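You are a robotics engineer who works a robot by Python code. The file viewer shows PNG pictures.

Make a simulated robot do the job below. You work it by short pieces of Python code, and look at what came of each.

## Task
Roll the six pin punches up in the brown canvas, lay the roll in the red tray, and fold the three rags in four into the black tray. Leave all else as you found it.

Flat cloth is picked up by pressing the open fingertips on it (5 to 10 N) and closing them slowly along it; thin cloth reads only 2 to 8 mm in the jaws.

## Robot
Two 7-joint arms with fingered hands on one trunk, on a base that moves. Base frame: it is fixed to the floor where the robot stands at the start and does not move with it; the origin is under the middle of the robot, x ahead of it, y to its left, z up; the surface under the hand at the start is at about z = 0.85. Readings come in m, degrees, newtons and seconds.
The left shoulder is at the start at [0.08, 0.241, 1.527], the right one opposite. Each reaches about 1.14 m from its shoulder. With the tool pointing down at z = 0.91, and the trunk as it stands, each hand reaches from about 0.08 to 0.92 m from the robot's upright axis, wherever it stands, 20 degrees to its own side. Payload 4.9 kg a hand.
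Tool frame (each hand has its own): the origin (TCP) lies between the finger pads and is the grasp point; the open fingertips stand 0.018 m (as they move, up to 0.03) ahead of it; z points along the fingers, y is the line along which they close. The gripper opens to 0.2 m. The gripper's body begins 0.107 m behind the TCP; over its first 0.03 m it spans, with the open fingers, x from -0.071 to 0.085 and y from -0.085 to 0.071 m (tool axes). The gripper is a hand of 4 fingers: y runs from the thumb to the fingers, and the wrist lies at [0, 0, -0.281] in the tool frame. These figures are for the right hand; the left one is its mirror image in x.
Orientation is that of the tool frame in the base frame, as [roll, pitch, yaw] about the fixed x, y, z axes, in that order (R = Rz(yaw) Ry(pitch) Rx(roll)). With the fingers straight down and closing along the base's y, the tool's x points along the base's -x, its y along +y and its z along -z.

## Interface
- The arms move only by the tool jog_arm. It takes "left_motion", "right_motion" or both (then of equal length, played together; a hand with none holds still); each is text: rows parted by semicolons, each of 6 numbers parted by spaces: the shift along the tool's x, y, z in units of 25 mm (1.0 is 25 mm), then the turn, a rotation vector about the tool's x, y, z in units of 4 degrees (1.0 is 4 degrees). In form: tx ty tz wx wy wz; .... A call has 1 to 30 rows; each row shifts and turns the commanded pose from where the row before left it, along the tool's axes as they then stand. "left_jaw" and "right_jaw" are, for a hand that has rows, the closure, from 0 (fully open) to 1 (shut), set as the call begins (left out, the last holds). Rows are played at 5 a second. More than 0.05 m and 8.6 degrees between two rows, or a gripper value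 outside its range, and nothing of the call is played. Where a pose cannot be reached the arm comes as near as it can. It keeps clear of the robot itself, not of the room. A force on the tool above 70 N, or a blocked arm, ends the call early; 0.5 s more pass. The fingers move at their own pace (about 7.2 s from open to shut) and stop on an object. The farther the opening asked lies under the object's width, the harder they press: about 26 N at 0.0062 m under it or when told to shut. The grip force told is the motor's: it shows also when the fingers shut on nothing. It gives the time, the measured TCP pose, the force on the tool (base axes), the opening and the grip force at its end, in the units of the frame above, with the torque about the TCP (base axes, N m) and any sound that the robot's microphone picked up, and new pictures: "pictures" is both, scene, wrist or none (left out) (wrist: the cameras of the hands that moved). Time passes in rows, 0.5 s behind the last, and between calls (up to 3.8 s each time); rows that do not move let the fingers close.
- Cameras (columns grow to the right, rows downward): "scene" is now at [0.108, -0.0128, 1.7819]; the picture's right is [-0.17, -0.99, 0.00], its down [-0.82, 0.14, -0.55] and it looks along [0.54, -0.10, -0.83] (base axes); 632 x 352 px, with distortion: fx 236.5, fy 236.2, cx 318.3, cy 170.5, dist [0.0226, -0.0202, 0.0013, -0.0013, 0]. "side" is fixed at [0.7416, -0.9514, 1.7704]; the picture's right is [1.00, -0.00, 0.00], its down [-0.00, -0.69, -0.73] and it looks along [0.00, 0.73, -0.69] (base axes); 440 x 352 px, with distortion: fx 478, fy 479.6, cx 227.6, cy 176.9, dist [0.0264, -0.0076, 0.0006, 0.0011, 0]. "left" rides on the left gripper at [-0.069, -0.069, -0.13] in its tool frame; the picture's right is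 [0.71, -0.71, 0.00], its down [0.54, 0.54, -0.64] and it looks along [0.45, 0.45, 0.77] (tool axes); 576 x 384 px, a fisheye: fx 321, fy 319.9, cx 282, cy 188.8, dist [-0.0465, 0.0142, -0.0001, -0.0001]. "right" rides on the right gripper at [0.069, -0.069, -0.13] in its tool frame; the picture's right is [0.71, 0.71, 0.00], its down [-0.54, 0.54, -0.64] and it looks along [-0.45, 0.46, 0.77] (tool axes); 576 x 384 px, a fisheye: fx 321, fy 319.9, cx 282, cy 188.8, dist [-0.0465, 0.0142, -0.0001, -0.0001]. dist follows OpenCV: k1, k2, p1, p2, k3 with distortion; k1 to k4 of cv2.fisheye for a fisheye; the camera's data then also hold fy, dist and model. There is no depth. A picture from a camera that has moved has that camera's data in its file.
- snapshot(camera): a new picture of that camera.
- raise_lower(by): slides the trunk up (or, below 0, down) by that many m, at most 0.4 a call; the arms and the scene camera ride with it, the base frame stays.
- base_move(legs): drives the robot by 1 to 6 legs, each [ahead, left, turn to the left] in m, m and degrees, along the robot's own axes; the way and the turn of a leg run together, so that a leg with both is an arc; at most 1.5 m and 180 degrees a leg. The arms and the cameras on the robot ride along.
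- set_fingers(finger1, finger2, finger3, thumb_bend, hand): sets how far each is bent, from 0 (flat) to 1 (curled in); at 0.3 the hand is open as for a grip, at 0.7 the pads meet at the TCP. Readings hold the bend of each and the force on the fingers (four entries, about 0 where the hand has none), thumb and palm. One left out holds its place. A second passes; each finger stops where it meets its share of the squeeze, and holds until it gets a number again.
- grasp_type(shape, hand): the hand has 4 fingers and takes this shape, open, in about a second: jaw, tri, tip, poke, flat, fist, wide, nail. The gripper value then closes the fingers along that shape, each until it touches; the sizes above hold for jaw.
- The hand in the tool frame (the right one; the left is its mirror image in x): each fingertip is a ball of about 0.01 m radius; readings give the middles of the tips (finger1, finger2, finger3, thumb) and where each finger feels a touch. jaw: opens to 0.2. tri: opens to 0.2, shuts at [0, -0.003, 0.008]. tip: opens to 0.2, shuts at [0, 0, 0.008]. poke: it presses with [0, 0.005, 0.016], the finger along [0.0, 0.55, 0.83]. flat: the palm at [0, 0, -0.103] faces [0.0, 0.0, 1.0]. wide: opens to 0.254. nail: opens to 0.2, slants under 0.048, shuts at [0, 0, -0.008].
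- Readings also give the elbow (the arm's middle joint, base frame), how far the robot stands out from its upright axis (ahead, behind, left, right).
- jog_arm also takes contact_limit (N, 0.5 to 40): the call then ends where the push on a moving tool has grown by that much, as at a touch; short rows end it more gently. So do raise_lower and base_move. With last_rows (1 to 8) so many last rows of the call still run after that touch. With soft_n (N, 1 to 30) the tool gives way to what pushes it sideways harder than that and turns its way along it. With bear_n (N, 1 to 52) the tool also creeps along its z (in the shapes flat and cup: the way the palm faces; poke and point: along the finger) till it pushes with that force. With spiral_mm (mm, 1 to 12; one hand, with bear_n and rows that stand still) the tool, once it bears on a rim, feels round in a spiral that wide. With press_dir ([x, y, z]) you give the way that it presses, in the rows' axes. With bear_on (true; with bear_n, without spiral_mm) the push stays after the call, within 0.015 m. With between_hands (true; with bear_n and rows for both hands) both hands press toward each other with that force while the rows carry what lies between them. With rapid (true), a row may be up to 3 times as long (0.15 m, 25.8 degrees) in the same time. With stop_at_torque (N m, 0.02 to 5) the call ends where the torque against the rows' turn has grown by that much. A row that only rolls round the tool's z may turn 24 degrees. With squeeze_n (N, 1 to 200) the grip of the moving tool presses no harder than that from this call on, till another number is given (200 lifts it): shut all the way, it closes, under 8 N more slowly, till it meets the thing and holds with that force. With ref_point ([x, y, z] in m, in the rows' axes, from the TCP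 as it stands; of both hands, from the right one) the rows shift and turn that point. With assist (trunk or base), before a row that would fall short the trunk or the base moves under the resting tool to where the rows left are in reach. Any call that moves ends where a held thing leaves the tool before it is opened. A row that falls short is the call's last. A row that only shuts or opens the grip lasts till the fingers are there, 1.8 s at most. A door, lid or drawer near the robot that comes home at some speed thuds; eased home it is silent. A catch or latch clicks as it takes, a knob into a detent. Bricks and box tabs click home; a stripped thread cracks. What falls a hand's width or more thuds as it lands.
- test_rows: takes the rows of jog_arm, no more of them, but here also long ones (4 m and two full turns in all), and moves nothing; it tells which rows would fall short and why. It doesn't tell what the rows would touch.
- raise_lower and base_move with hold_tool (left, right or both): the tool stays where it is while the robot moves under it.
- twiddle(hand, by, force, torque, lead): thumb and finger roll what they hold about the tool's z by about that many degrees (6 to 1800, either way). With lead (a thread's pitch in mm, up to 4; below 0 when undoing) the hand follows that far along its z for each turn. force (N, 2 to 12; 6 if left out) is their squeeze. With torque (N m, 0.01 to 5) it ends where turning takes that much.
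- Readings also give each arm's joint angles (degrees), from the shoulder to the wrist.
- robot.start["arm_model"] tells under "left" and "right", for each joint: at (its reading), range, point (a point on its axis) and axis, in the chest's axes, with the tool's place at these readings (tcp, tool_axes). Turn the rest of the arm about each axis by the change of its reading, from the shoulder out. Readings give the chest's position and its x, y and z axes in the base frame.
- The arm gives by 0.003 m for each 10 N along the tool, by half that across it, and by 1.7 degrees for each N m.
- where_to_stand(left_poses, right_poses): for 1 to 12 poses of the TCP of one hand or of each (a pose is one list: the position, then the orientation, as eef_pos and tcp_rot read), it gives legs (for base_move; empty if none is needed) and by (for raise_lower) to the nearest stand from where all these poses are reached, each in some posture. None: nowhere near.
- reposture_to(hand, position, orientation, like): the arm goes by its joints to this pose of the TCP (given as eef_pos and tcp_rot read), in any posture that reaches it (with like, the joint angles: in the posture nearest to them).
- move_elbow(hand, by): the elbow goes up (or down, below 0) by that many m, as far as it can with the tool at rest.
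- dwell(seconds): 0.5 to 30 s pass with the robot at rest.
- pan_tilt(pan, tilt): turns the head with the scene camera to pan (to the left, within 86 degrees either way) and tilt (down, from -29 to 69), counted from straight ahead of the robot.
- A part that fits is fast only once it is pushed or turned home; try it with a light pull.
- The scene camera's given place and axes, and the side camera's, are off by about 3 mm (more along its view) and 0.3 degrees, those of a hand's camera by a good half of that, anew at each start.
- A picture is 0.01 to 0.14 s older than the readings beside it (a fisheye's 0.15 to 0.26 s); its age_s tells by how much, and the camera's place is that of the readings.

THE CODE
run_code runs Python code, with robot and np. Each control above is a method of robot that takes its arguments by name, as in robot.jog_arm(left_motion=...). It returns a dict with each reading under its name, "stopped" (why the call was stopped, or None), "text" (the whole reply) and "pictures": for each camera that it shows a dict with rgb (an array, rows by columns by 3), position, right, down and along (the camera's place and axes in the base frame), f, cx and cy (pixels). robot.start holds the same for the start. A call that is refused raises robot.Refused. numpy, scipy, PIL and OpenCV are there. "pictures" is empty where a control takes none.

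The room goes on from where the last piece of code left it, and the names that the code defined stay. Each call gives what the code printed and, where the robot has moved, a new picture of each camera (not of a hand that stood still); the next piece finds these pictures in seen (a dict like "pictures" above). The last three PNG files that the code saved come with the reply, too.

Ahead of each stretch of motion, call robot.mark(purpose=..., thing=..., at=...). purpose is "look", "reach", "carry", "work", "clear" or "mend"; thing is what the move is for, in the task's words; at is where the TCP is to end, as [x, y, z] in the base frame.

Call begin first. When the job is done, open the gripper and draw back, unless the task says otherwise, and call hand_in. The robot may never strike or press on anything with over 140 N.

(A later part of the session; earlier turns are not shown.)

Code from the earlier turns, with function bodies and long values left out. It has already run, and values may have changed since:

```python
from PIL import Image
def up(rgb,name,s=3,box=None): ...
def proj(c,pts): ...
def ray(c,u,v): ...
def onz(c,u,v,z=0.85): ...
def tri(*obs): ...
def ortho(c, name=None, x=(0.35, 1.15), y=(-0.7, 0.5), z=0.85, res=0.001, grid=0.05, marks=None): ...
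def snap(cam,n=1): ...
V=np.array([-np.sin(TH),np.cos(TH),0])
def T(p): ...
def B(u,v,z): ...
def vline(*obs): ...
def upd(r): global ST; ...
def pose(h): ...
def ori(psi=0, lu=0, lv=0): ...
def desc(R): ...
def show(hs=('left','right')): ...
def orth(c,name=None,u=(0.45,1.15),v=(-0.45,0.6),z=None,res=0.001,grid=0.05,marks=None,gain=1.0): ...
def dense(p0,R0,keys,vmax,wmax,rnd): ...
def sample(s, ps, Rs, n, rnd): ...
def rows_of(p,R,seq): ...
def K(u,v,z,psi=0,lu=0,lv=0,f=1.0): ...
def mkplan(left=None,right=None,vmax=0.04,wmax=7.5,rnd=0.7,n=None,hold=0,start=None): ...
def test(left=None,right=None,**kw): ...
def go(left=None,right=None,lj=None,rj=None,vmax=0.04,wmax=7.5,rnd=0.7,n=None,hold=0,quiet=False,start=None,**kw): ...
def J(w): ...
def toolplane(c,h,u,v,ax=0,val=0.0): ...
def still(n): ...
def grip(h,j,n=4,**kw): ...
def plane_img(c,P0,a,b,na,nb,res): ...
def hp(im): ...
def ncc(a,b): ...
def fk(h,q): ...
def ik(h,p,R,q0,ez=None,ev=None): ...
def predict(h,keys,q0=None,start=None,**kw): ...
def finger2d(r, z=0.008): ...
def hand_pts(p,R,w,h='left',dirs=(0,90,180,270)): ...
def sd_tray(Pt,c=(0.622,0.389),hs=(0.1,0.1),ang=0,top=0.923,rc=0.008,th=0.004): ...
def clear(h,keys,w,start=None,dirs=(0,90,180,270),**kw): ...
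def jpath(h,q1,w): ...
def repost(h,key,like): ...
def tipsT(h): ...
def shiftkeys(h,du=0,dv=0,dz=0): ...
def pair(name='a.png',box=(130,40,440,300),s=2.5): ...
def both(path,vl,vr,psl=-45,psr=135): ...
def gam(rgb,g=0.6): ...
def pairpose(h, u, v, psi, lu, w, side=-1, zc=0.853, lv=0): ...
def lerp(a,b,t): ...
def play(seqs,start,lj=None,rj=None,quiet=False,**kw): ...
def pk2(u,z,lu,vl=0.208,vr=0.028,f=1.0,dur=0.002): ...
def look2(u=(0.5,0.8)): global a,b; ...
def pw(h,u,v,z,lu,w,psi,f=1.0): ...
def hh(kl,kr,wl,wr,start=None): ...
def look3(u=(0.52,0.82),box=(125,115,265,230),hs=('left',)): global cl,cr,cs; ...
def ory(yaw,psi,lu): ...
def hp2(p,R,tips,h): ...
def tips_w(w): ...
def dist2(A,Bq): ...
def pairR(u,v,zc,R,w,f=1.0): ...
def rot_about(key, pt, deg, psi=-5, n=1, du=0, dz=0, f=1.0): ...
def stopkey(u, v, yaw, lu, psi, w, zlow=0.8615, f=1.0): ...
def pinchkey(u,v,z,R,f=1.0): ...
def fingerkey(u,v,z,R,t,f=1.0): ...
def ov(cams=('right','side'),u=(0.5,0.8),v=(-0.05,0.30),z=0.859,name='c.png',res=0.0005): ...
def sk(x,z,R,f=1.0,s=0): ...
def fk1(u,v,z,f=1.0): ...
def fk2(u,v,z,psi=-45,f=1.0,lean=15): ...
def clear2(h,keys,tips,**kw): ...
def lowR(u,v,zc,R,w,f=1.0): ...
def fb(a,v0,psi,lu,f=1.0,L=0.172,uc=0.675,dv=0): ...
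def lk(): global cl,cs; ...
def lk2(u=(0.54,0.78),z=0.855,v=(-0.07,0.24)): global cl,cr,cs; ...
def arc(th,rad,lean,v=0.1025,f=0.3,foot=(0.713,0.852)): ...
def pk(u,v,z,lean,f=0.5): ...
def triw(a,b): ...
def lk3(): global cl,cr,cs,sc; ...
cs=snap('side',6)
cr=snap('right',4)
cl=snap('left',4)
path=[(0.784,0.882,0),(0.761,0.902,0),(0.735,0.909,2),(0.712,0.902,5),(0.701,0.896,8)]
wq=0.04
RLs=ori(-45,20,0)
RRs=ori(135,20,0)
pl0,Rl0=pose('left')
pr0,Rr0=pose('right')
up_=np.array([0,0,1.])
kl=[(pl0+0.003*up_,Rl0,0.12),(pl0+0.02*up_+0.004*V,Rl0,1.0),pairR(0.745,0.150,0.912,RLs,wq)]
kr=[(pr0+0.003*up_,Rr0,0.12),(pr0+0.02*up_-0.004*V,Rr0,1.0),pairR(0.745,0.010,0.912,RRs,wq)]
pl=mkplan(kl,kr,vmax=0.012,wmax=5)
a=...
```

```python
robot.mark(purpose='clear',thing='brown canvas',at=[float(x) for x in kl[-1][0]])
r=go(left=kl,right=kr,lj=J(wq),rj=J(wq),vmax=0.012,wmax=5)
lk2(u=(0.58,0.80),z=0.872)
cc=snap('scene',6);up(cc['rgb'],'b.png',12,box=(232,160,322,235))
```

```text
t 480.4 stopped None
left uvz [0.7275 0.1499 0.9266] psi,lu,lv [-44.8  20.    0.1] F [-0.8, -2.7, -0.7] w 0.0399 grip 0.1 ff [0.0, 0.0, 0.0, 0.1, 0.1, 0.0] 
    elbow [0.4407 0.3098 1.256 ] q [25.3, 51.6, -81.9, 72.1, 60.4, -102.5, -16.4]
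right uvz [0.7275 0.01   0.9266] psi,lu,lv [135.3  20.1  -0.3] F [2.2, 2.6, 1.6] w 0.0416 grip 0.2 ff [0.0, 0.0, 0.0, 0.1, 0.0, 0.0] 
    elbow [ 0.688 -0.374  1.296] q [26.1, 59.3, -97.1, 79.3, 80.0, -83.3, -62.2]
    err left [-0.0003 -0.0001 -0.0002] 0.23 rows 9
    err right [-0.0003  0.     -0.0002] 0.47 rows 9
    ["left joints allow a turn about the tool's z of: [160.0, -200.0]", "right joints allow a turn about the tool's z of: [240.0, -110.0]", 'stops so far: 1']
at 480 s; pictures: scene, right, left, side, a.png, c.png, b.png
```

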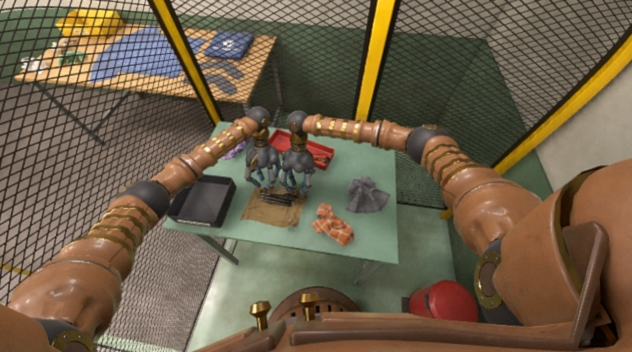

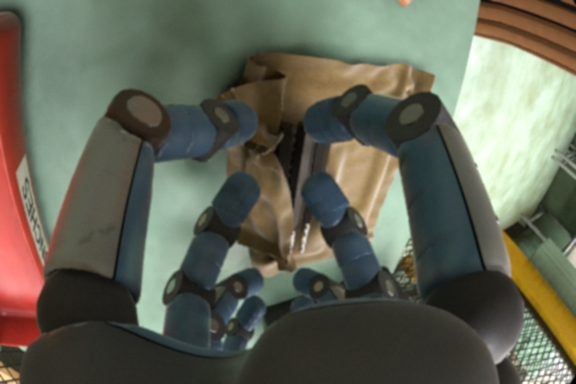

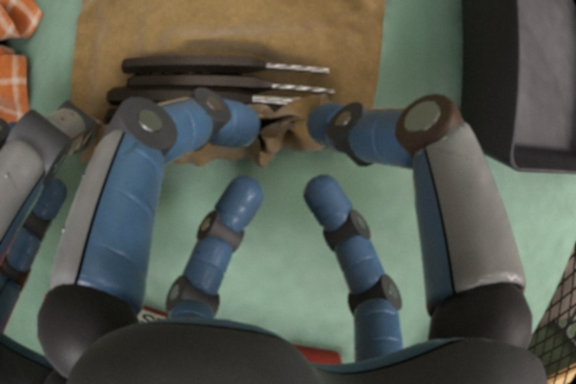

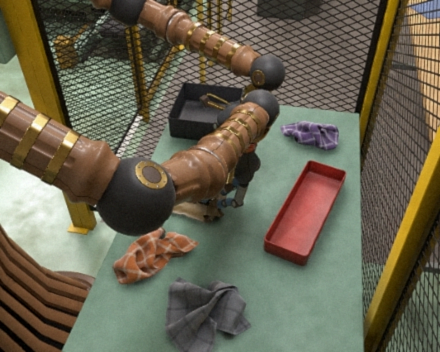

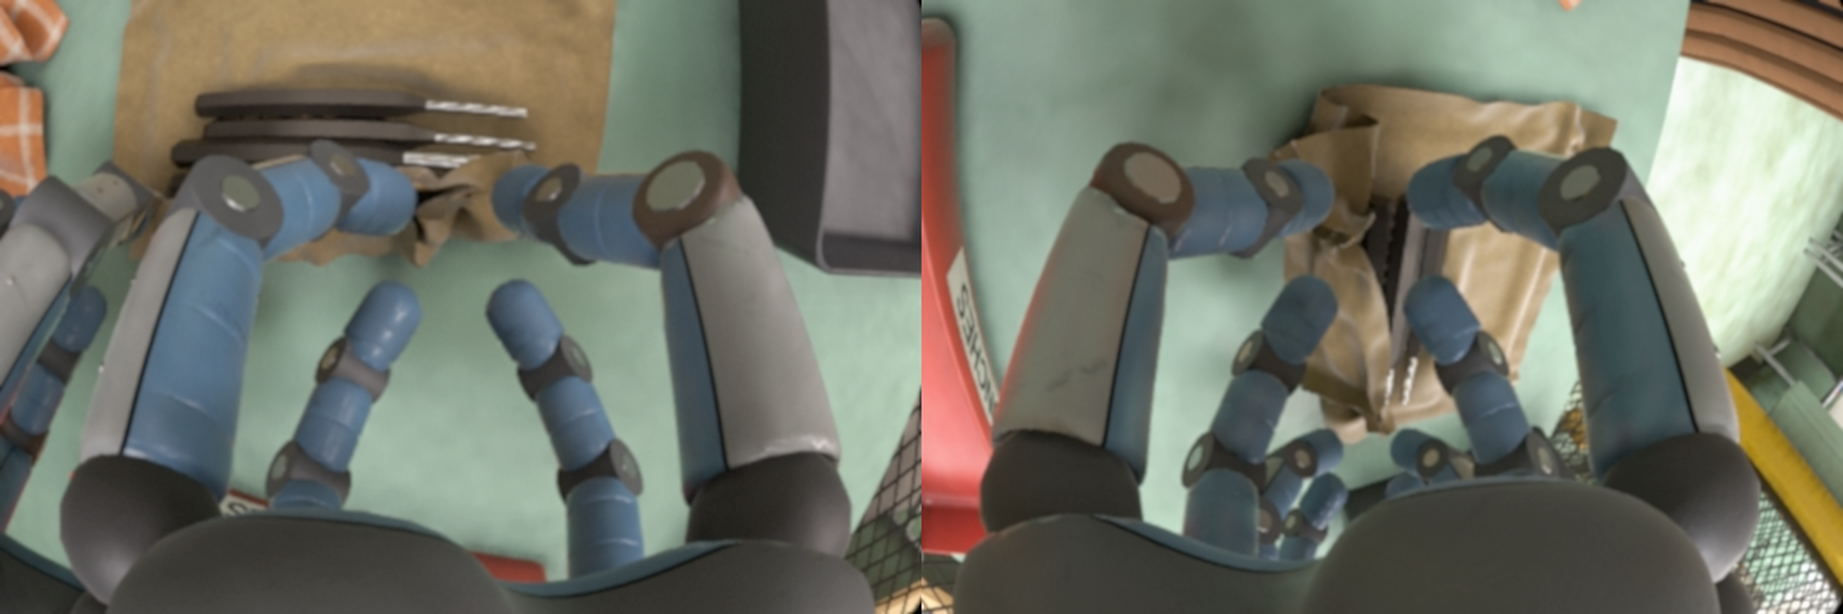

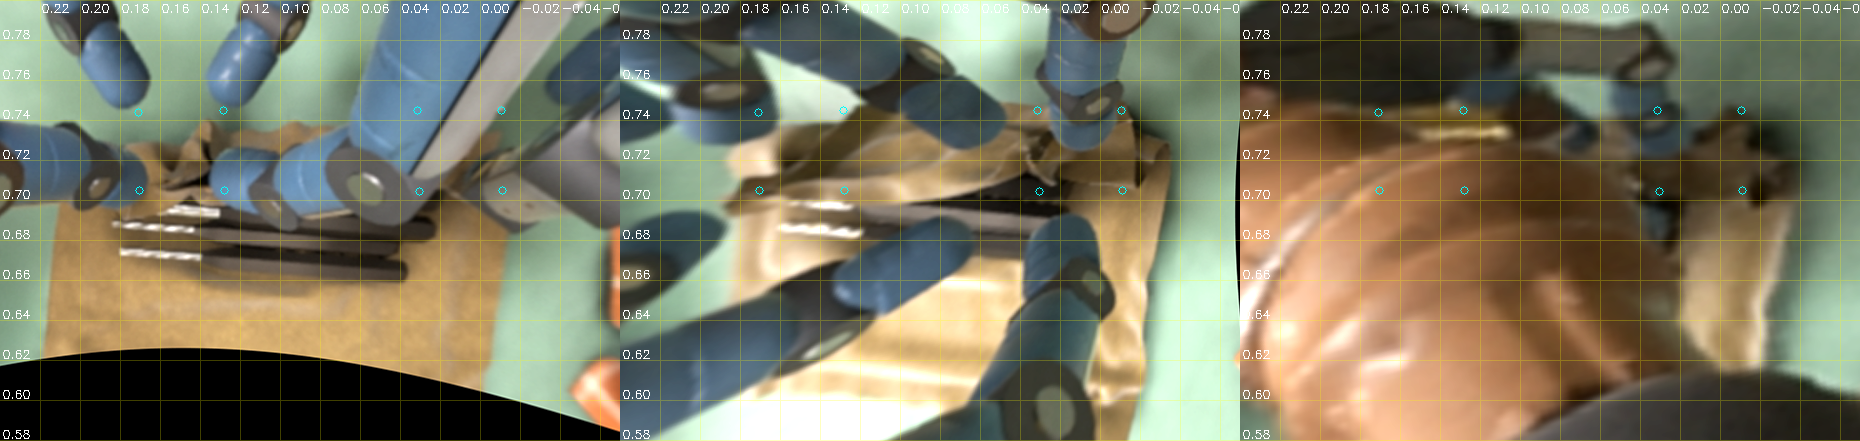

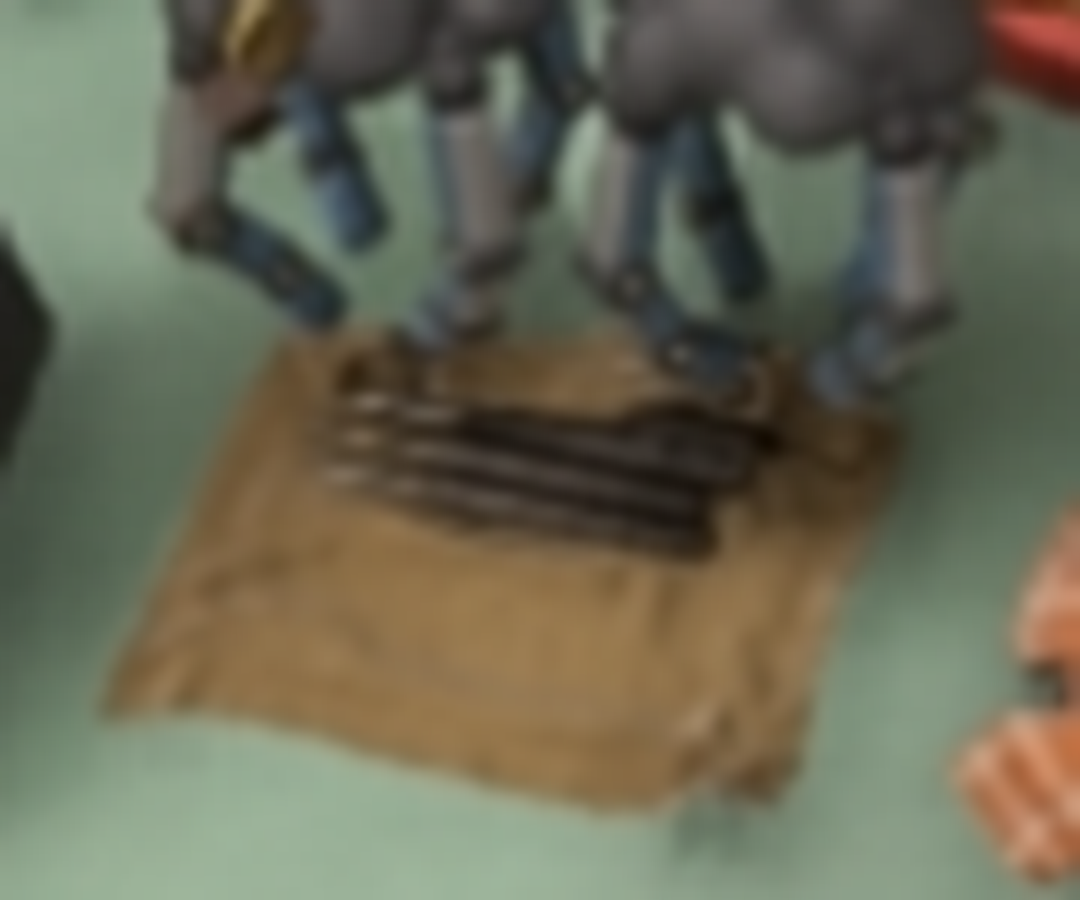

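```python
ws=0.11
print(np.round(finger2d(ws/2+0.01),4))
Rs=ori(135,24,0)
tp=Rs.apply(tips_w(ws));print(np.round([T(t) for t in tp],4))
kr0=[pairR(0.765,0.04,0.915,Rs,ws),pairR(0.772,0.078,0.895,Rs,ws)]
kl0=[K(0.70,0.21,0.955,-45,10,8),K(0.64,0.26,0.99,-45,0,8)]
hh(kl0,kr0,wq,ws)
clear('left',kl0,wq);clear('right',kr0,ws)
predict('left',kl0);predict('right',kr0)
scoop=[(0.771,0.866),(0.750,0.8635),(0.745,0.874),(0.734,0.888),(0.715,0.8925),(0.690,0.8925)]
kr1=[pairR(u,0.078,z,Rs,ws) for u,z in scoop]
st3={'left':kl0[-1][:2],'right':kr0[-1][:2]}
clear('right',kr1,ws,start=st3);hh(None,kr1,wq,ws,start=st3)
```

```text
[[ 0.055  -0.107 ]
 [ 0.0845 -0.0525]
 [ 0.0856 -0.011 ]
 [ 0.065   0.008 ]]
[[-0.0452 -0.046   0.0114]
 [-0.0452  0.046   0.0114]
 [ 0.0387  0.046  -0.026 ]
 [ 0.0387 -0.046  -0.026 ]]
hand-hand mm [13. 29. 50. 53. 59. 65.]
left clearance mm black,red,table,lfence,bfence [ 39.4 133.5  55.6 227.3 308.7] at rows [3 0 0 5 0]
right clearance mm black,red,table,lfence,bfence [142.   75.5  33.5 414.2 286.9] at rows [3 0 3 3 3]
left pred elbow v range 0.3232 0.4094 end [0.2433 0.4094 1.2174] q [ 64.  46. -90. 106.  55. -98. -24.] maxerr 0.0
right pred elbow v range -0.3559 -0.2824 end [ 0.6841 -0.2824  1.3022] q [ 13.  60. -91.  62.  86. -84. -68.] maxerr 0.0
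right clearance mm black,red,table,lfence,bfence [138.5  78.1  13.  414.2 289.7] at rows [4 0 1 1 0]
hand-hand mm [66. 67. 66. 67. 64.]
at 480 s; pictures: none, as the robot has not moved
```

```python
kl0=[K(0.70,0.21,0.955,-45,10,8),K(0.64,0.245,0.985,-45,0,6)]
kr0=[pairR(0.765,0.03,0.912,Rs,ws),pairR(0.775,0.078,0.89,Rs,ws),pairR(0.773,0.078,0.866,Rs,ws,0.6)]
robot.mark(purpose='reach',thing='brown canvas',at=[float(x) for x in kr0[-1][0]])
r=go(left=kl0,right=kr0,rj=J(ws),vmax=0.012,wmax=4,n=13)
print(tipsT('right'))
lk2(u=(0.58,0.80),z=0.872)
cc=snap('scene',6);up(cc['rgb'],'b.png',12,box=(232,160,322,235))
```

```text
t 484.4 stopped None
left uvz [0.6402 0.2453 0.9846] psi,lu,lv [-45.2   0.2   6. ] F [0.3, -2.2, 0.3] w 0.0399 grip 0.0 ff [0.0, 0.0, 0.1, 0.0, 0.0, 0.1] 
    elbow [0.2468 0.4036 1.214 ] q [62.8, 45.3, -91.4, 107.7, 51.9, -99.0, -21.3]
right uvz [0.7348 0.0785 0.8914] psi,lu,lv [134.6  24.1   0.3] F [0.1, 2.1, 2.0] w 0.1099 grip 0.0 ff [0.0, 0.0, 0.0, 0.1, 0.0, 0.1] 
    elbow [ 0.676  -0.2746  1.292 ] q [11.2, 58.1, -91.6, 58.3, 85.2, -82.2, -69.8]
    err left [ 0.0002  0.0003 -0.0004] 0.34 rows 14
    err right [ 0.0005  0.0005 -0.0006] 0.56 rows 14
    ["left joints allow a turn about the tool's z of: [170.0, -210.0]", "right joints allow a turn about the tool's z of: [240.0, -100.0]", 'stops so far: 1']
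[array([0.6898, 0.0342, 0.9032]), array([0.6902, 0.1244, 0.9023]), array([0.7743, 0.1231, 0.8642]), array([0.7733, 0.032 , 0.8659])]
at 484 s; pictures: scene, right, left, side, a.png, c.png, b.png
```

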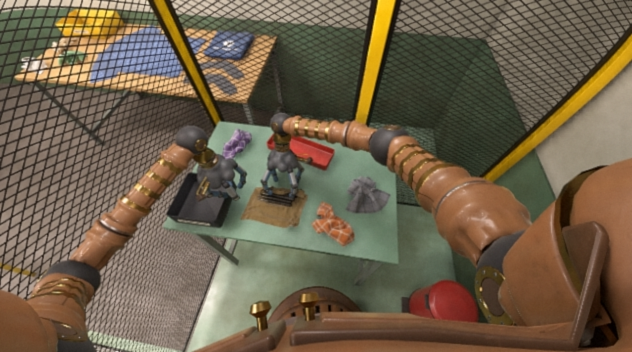

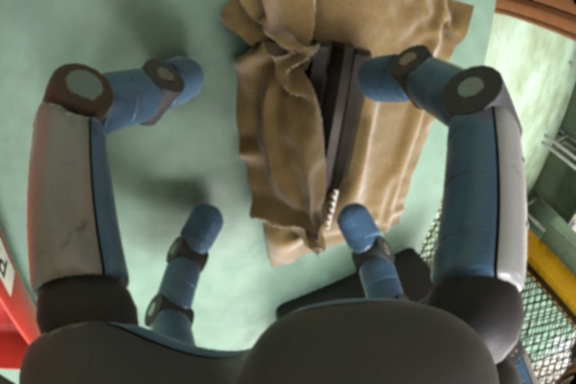

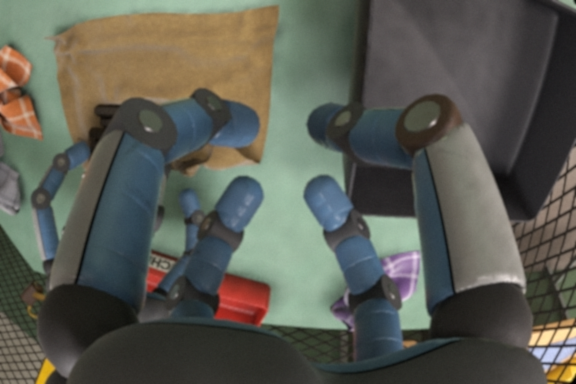

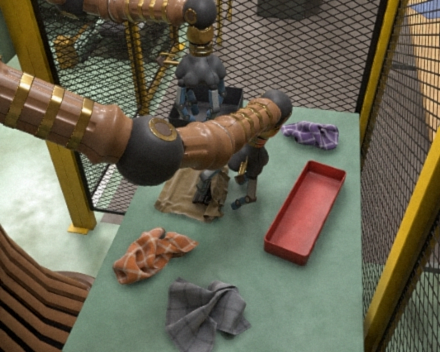

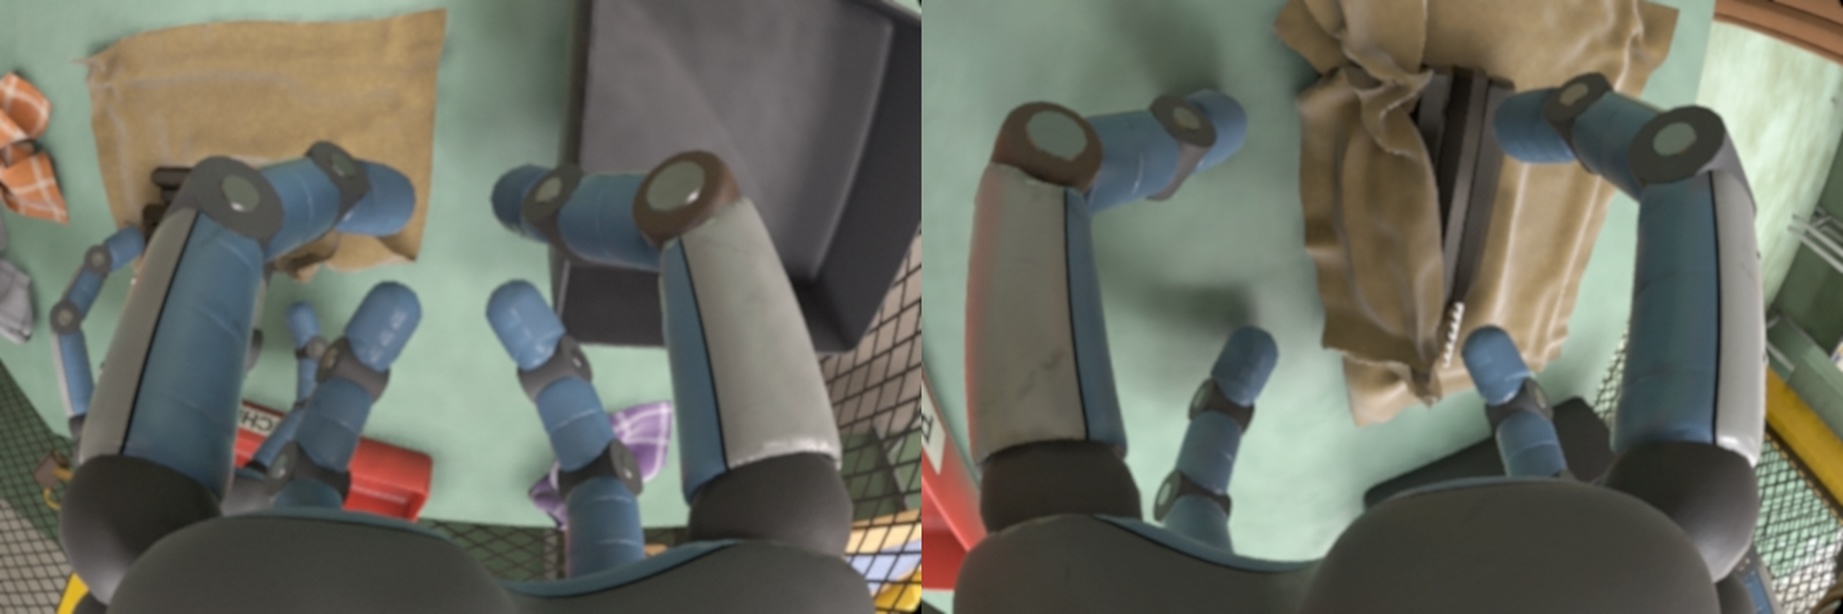

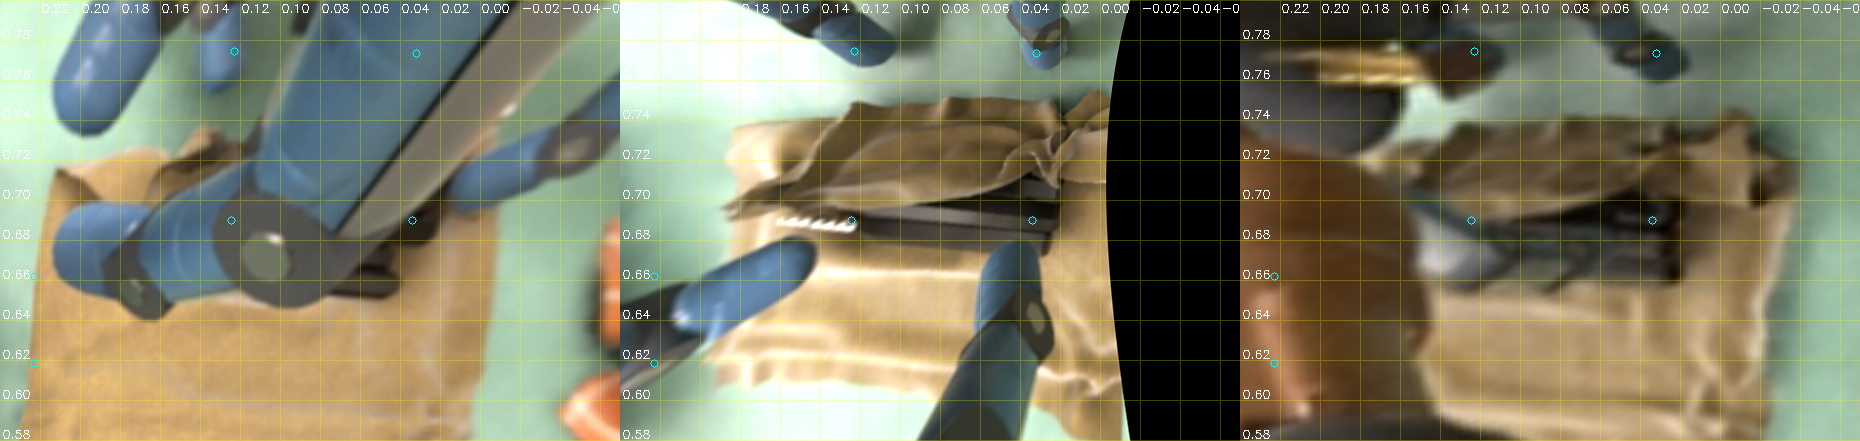

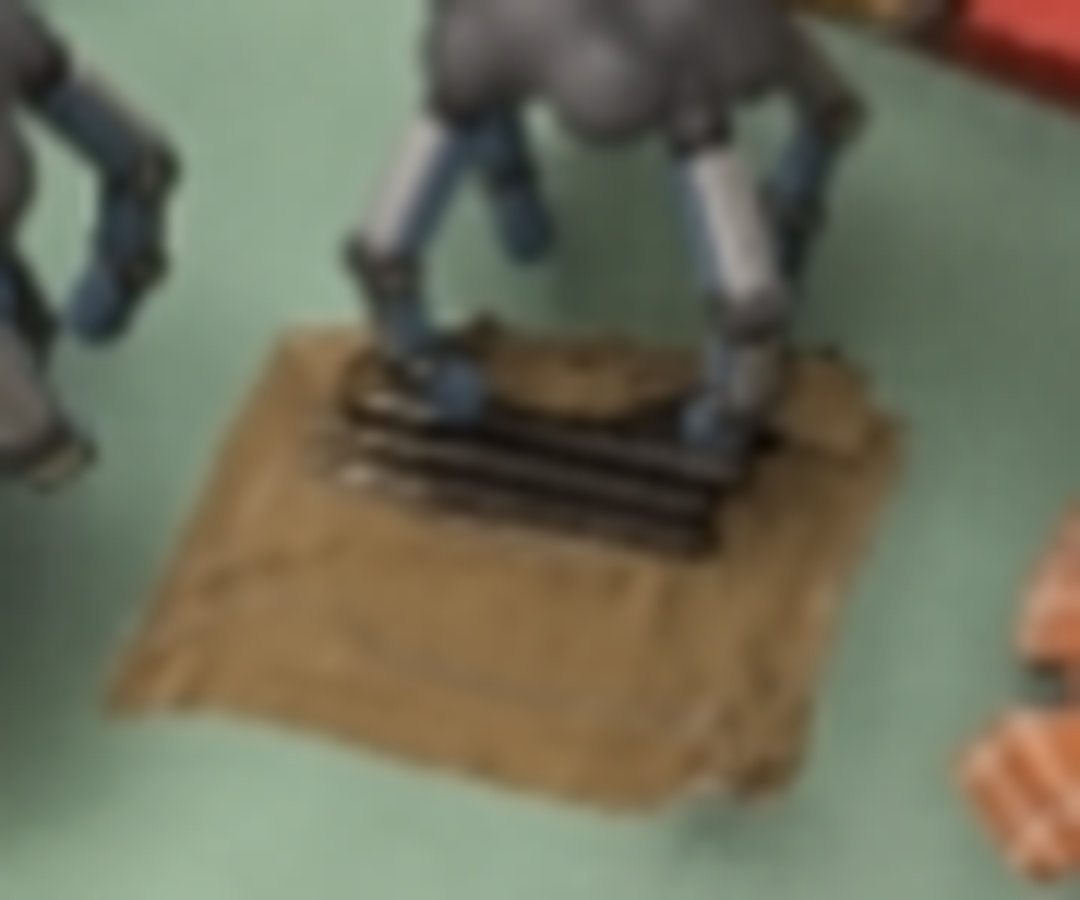

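```python
up(gam(cr['rgb'],0.7),'a.png',4,box=(180,0,460,280))
up(gam(cl['rgb'],0.7),'b.png',5,box=(60,80,290,200))
up(gam(cs['rgb'],0.8),'c.png',10,box=(150,160,270,230))
```

```text
at 484 s; pictures: a.png, b.png, c.png
```

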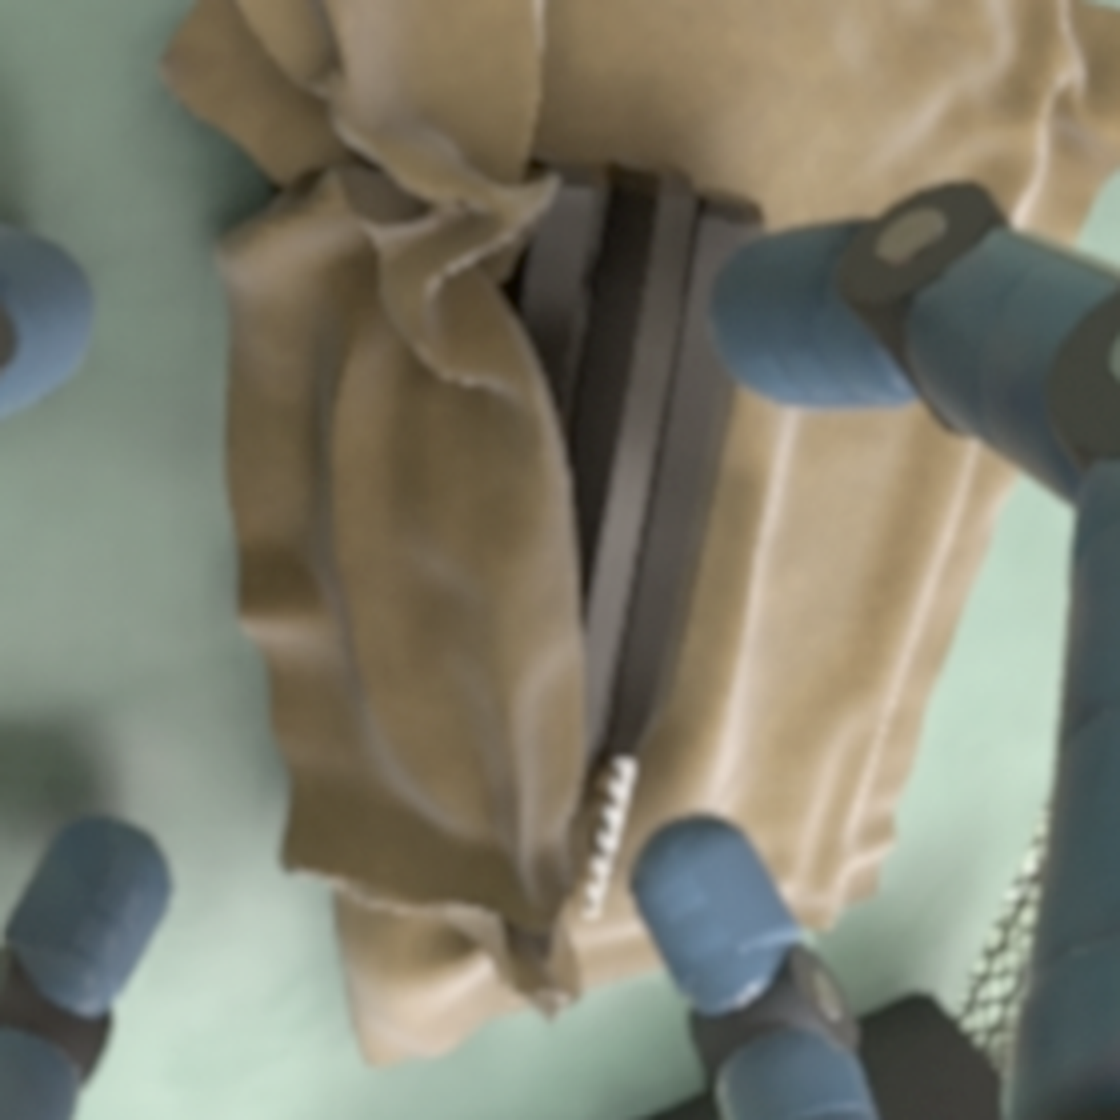

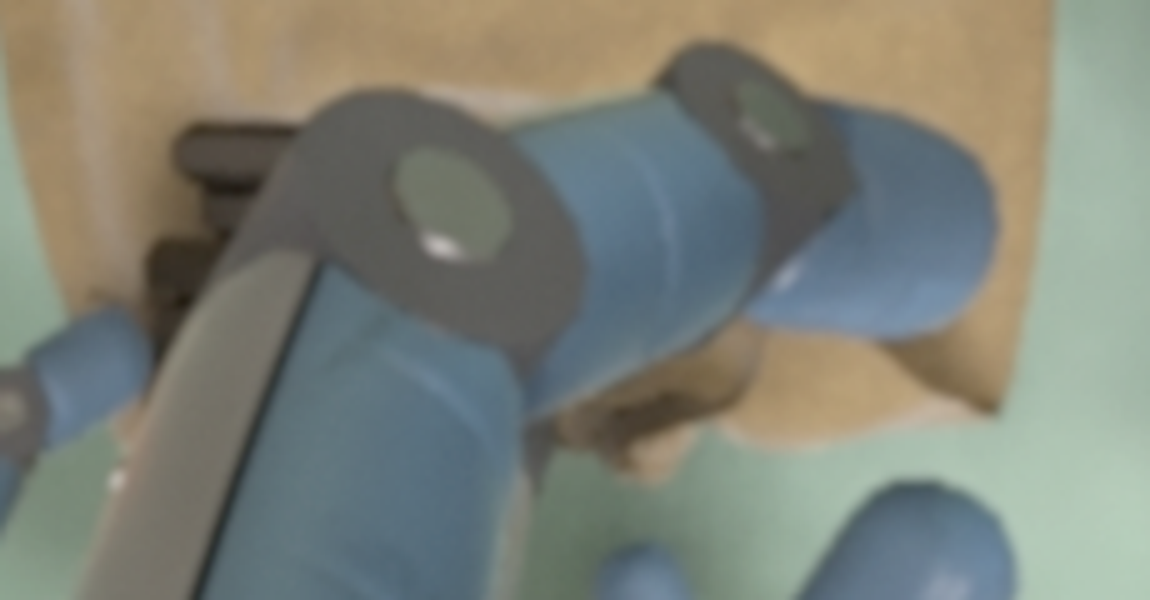

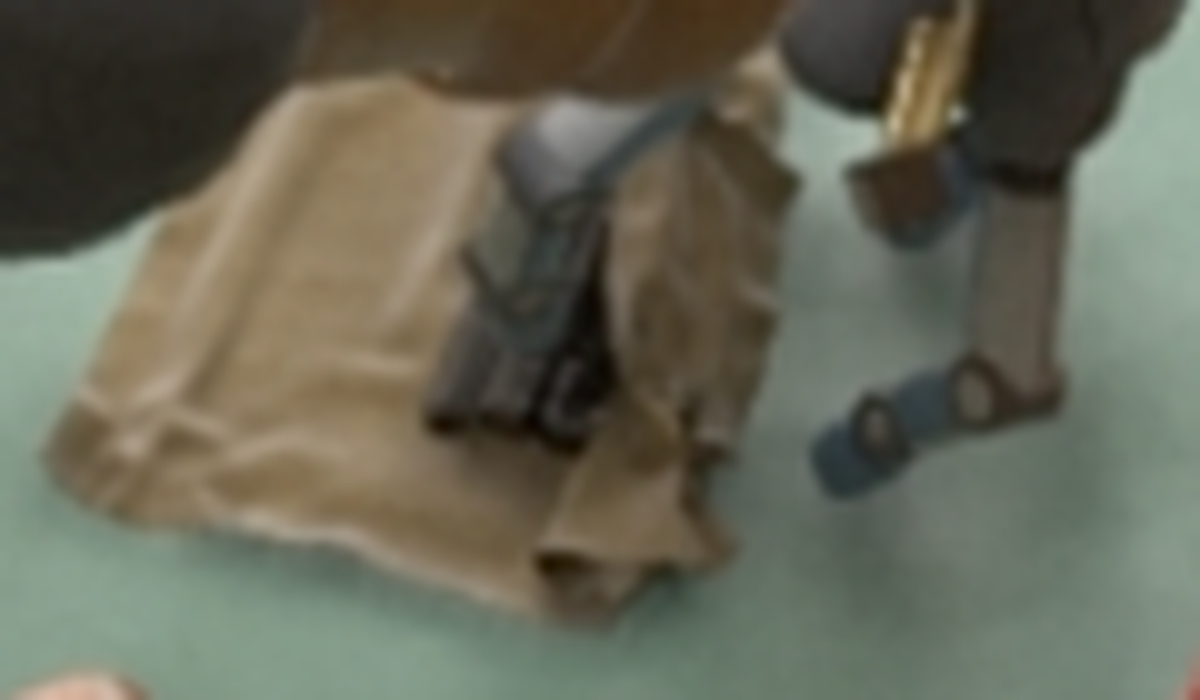

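```python
def R_(x,y): return (cr,180+x/4-0.4,y/4-0.4)
def L_(x,y): return (cl,60+x/5-0.4,80+y/5-0.4)
def S_(x,y): return (cs,150+x/10-0.45,160+y/10-0.45)
for name,obs in dict(hemL=(R_(283,862),L_(660,482)),hemL_s=(R_(283,862),S_(800,180)),hemR=(R_(220,250),S_(728,455)),mid=(R_(242,625),S_(778,305)),
   foldL=(R_(368,1060),L_(998,410)),cornR=(R_(163,68),S_(735,545)),head1=(R_(730,205),L_(178,152)),head2=(R_(660,175),L_(203,205)),head3=(R_(575,170),L_(150,265))).items():
    p,e=tri(*obs);print(name,T(p),e)
```

```text
hemL [0.7457 0.1343 0.8601] [0.0002, 0.0002]
hemL_s [0.726  0.2037 0.7959] [0.0035, 0.0035]
hemR [0.7427 0.028  0.8666] [0.0057, 0.0057]
mid [0.7449 0.0835 0.8664] [0.005, 0.005]
foldL [0.7289 0.2083 0.8522] [0.0005, 0.0005]
cornR [0.7478 0.0045 0.8601] [0.0044, 0.0044]
head1 [0.6649 0.0302 0.8568] [0.0016, 0.0016]
head2 [0.6787 0.0275 0.8535] [0.0013, 0.0013]
head3 [0.6928 0.0194 0.862 ] [0.0056, 0.0056]
at 484 s; pictures: none, as the robot has not moved
```

```python
ws=0.094
Rs=ori(135,25,-0.7)
scoop=[(0.764,0.8622),(0.744,0.862),(0.7425,0.874),(0.735,0.887),(0.718,0.893)]
kr1=[pairR(u,0.077,z,Rs,ws) for u,z in scoop]
robot.mark(purpose='work',thing='brown canvas',at=[float(x) for x in kr1[-1][0]])
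r=go(right=kr1,rj=J(ws),vmax=0.006,wmax=4,rnd=0.5)
print(tipsT('right'))
def look3():
    global cl,cr,cs,cc
    cl=snap('left',4);cr=snap('right',4);cs=snap('side',5);cc=snap('scene',6)
    up(np.hstack([gam(cl['rgb'],0.8),gam(cr['rgb'],0.75)]),'a.png',1.6)
    up(gam(cs['rgb'],0.8),'b.png',9,box=(140,145,280,235))
    up(gam(cc['rgb'],0.85),'c.png',11,box=(232,160,322,235))
look3()
```

```text
t 487.6 stopped None
right uvz [0.685  0.0762 0.9166] psi,lu,lv [135.1  24.8  -0.6] F [-0.4, 0.0, 0.5] w 0.0937 grip 0.1 ff [0.1, 0.0, 0.1, 0.0, 0.0, 0.0] 
    elbow [ 0.6775 -0.3109  1.286 ] q [16.7, 57.3, -93.6, 71.8, 83.7, -82.9, -61.8]
    err right [ 0.0002 -0.0006 -0.0007] 0.28 rows 14
    ["right joints allow a turn about the tool's z of: [240.0, -110.0]", 'stops so far: 1']
[array([0.6447, 0.0354, 0.9254]), array([0.6449, 0.1165, 0.927 ]), array([0.7178, 0.1161, 0.8935]), array([0.7185, 0.0364, 0.8917])]
at 488 s; pictures: scene, right, side, a.png, b.png, c.png
```

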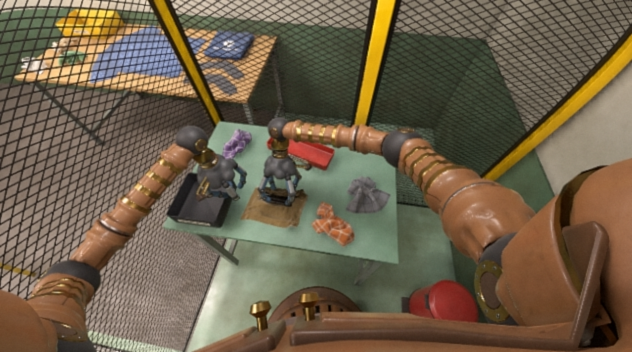

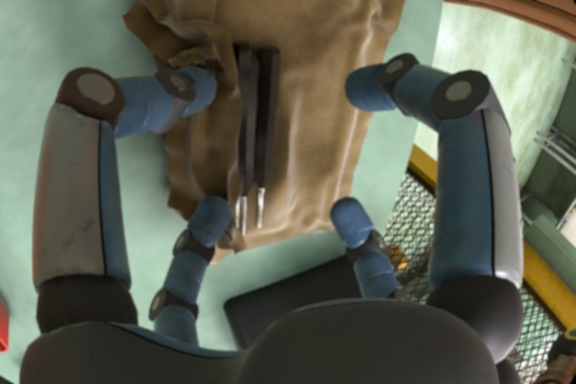

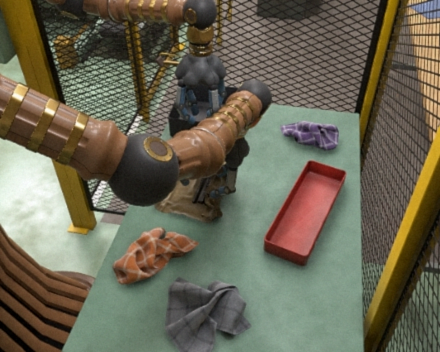

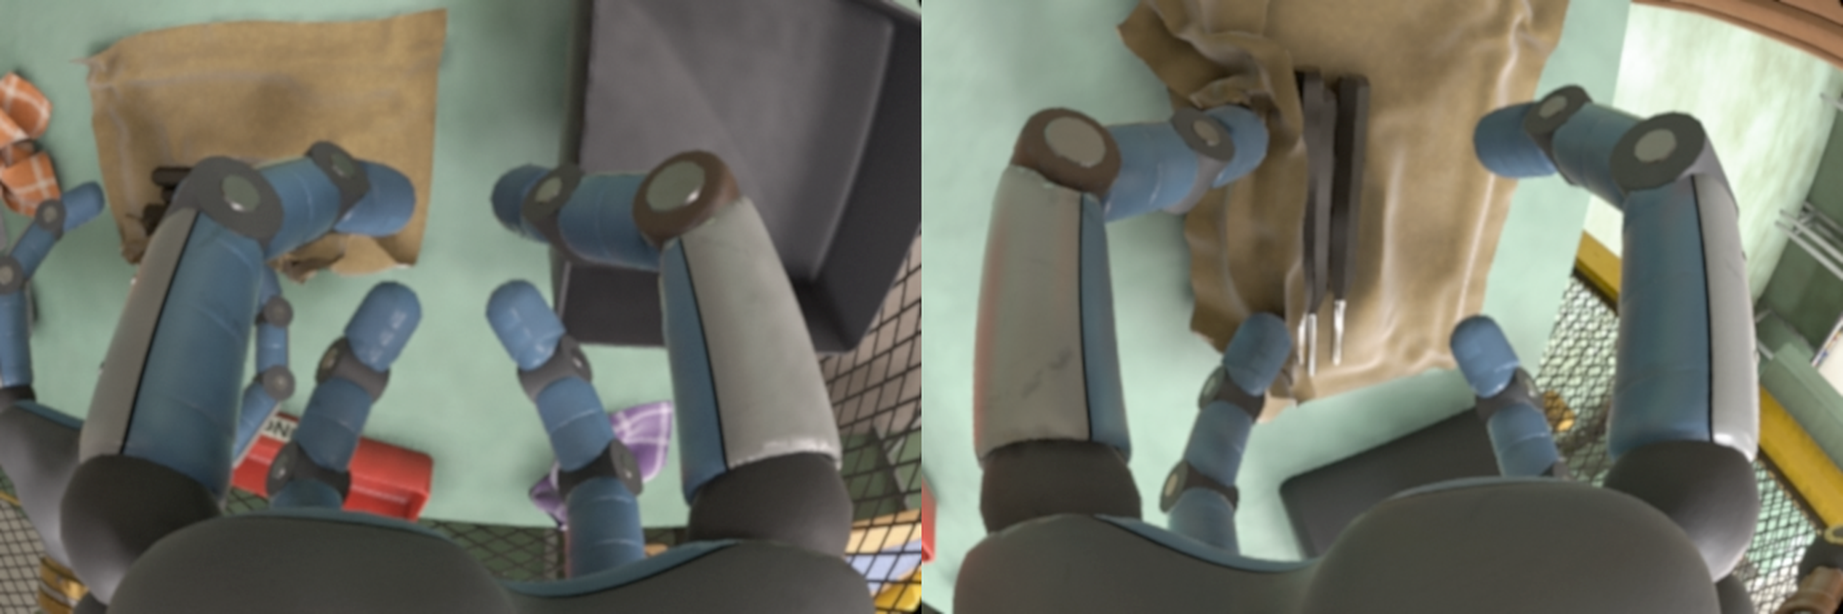

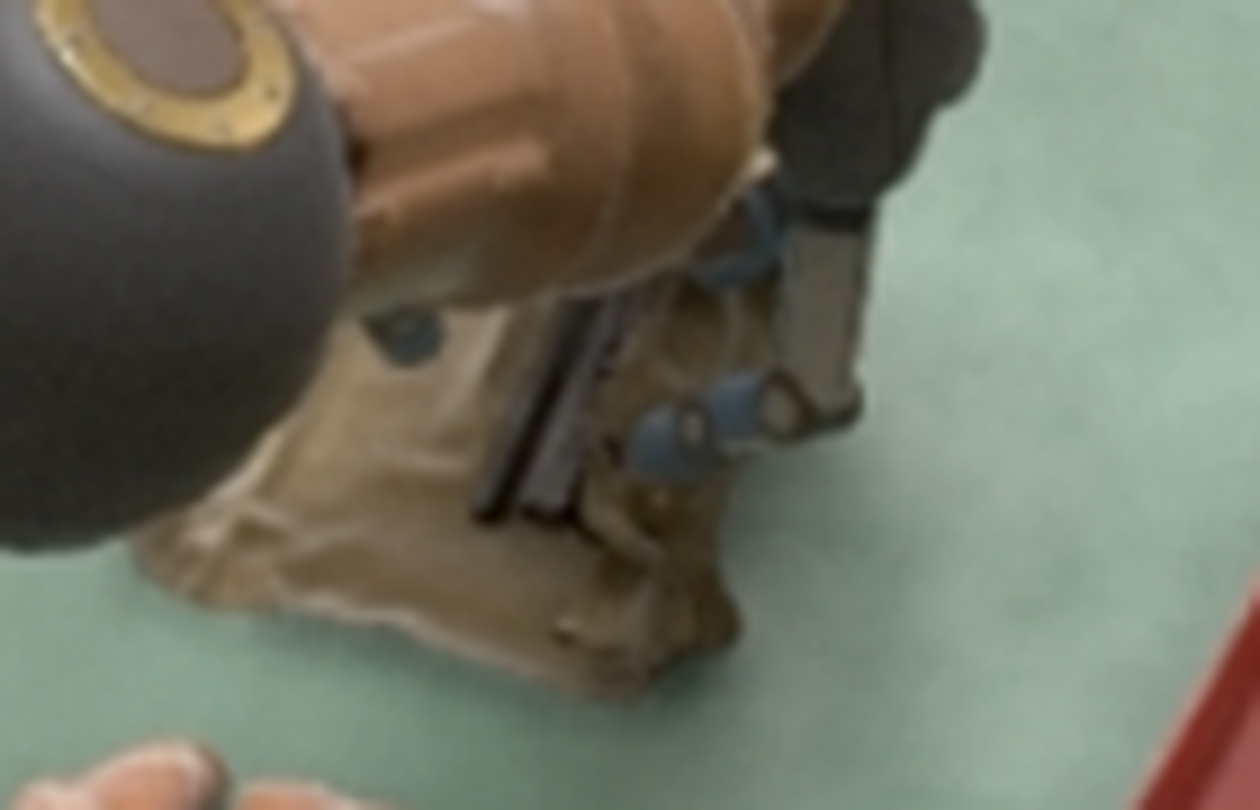

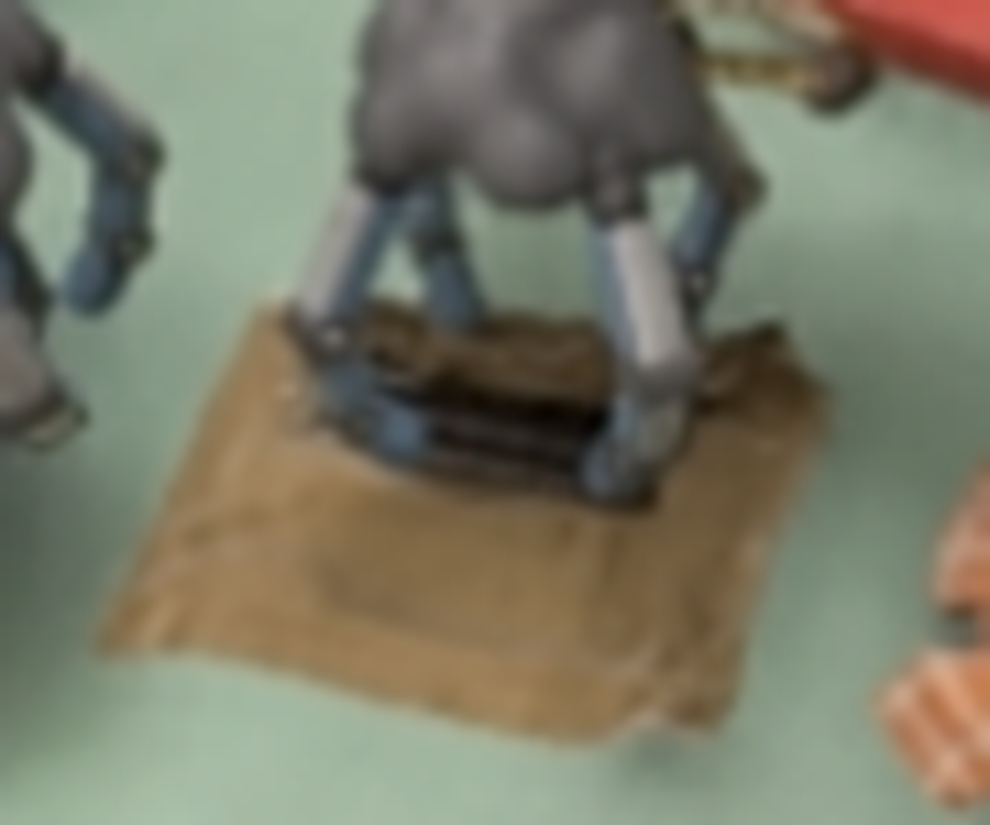

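```python
Rs=ori(135,25,-0.2)
st1=[(0.727,0.888),(0.724,0.880),(0.715,0.885),(0.701,0.8905),(0.686,0.8905),(0.674,0.886)]
kr1=[pairR(u,0.077,z,Rs,ws) for u,z in st1]
r=go(right=kr1,vmax=0.005,wmax=4,rnd=0.5)
print(tipsT('right'))
look3()
```

```text
t 491.2 stopped None
right uvz [0.6406 0.0767 0.9105] psi,lu,lv [135.1  25.3  -0.4] F [0.4, 2.9, -0.8] w 0.0937 grip 0.0 ff [0.0, 0.1, 0.0, 0.1, 0.0, 0.0] 
    elbow [ 0.673  -0.3198  1.276 ] q [18.0, 56.1, -96.4, 77.5, 82.9, -81.4, -56.8]
    err right [-0.0002 -0.0003  0.0002] 0.41 rows 16
    ["right joints allow a turn about the tool's z of: [230.0, -110.0]", 'stops so far: 1']
[array([0.6004, 0.0359, 0.9198]), array([0.6006, 0.117 , 0.9211]), array([0.6733, 0.1173, 0.8857]), array([0.6739, 0.0368, 0.8854])]
at 491 s; pictures: scene, right, side, a.png, b.png, c.png
```

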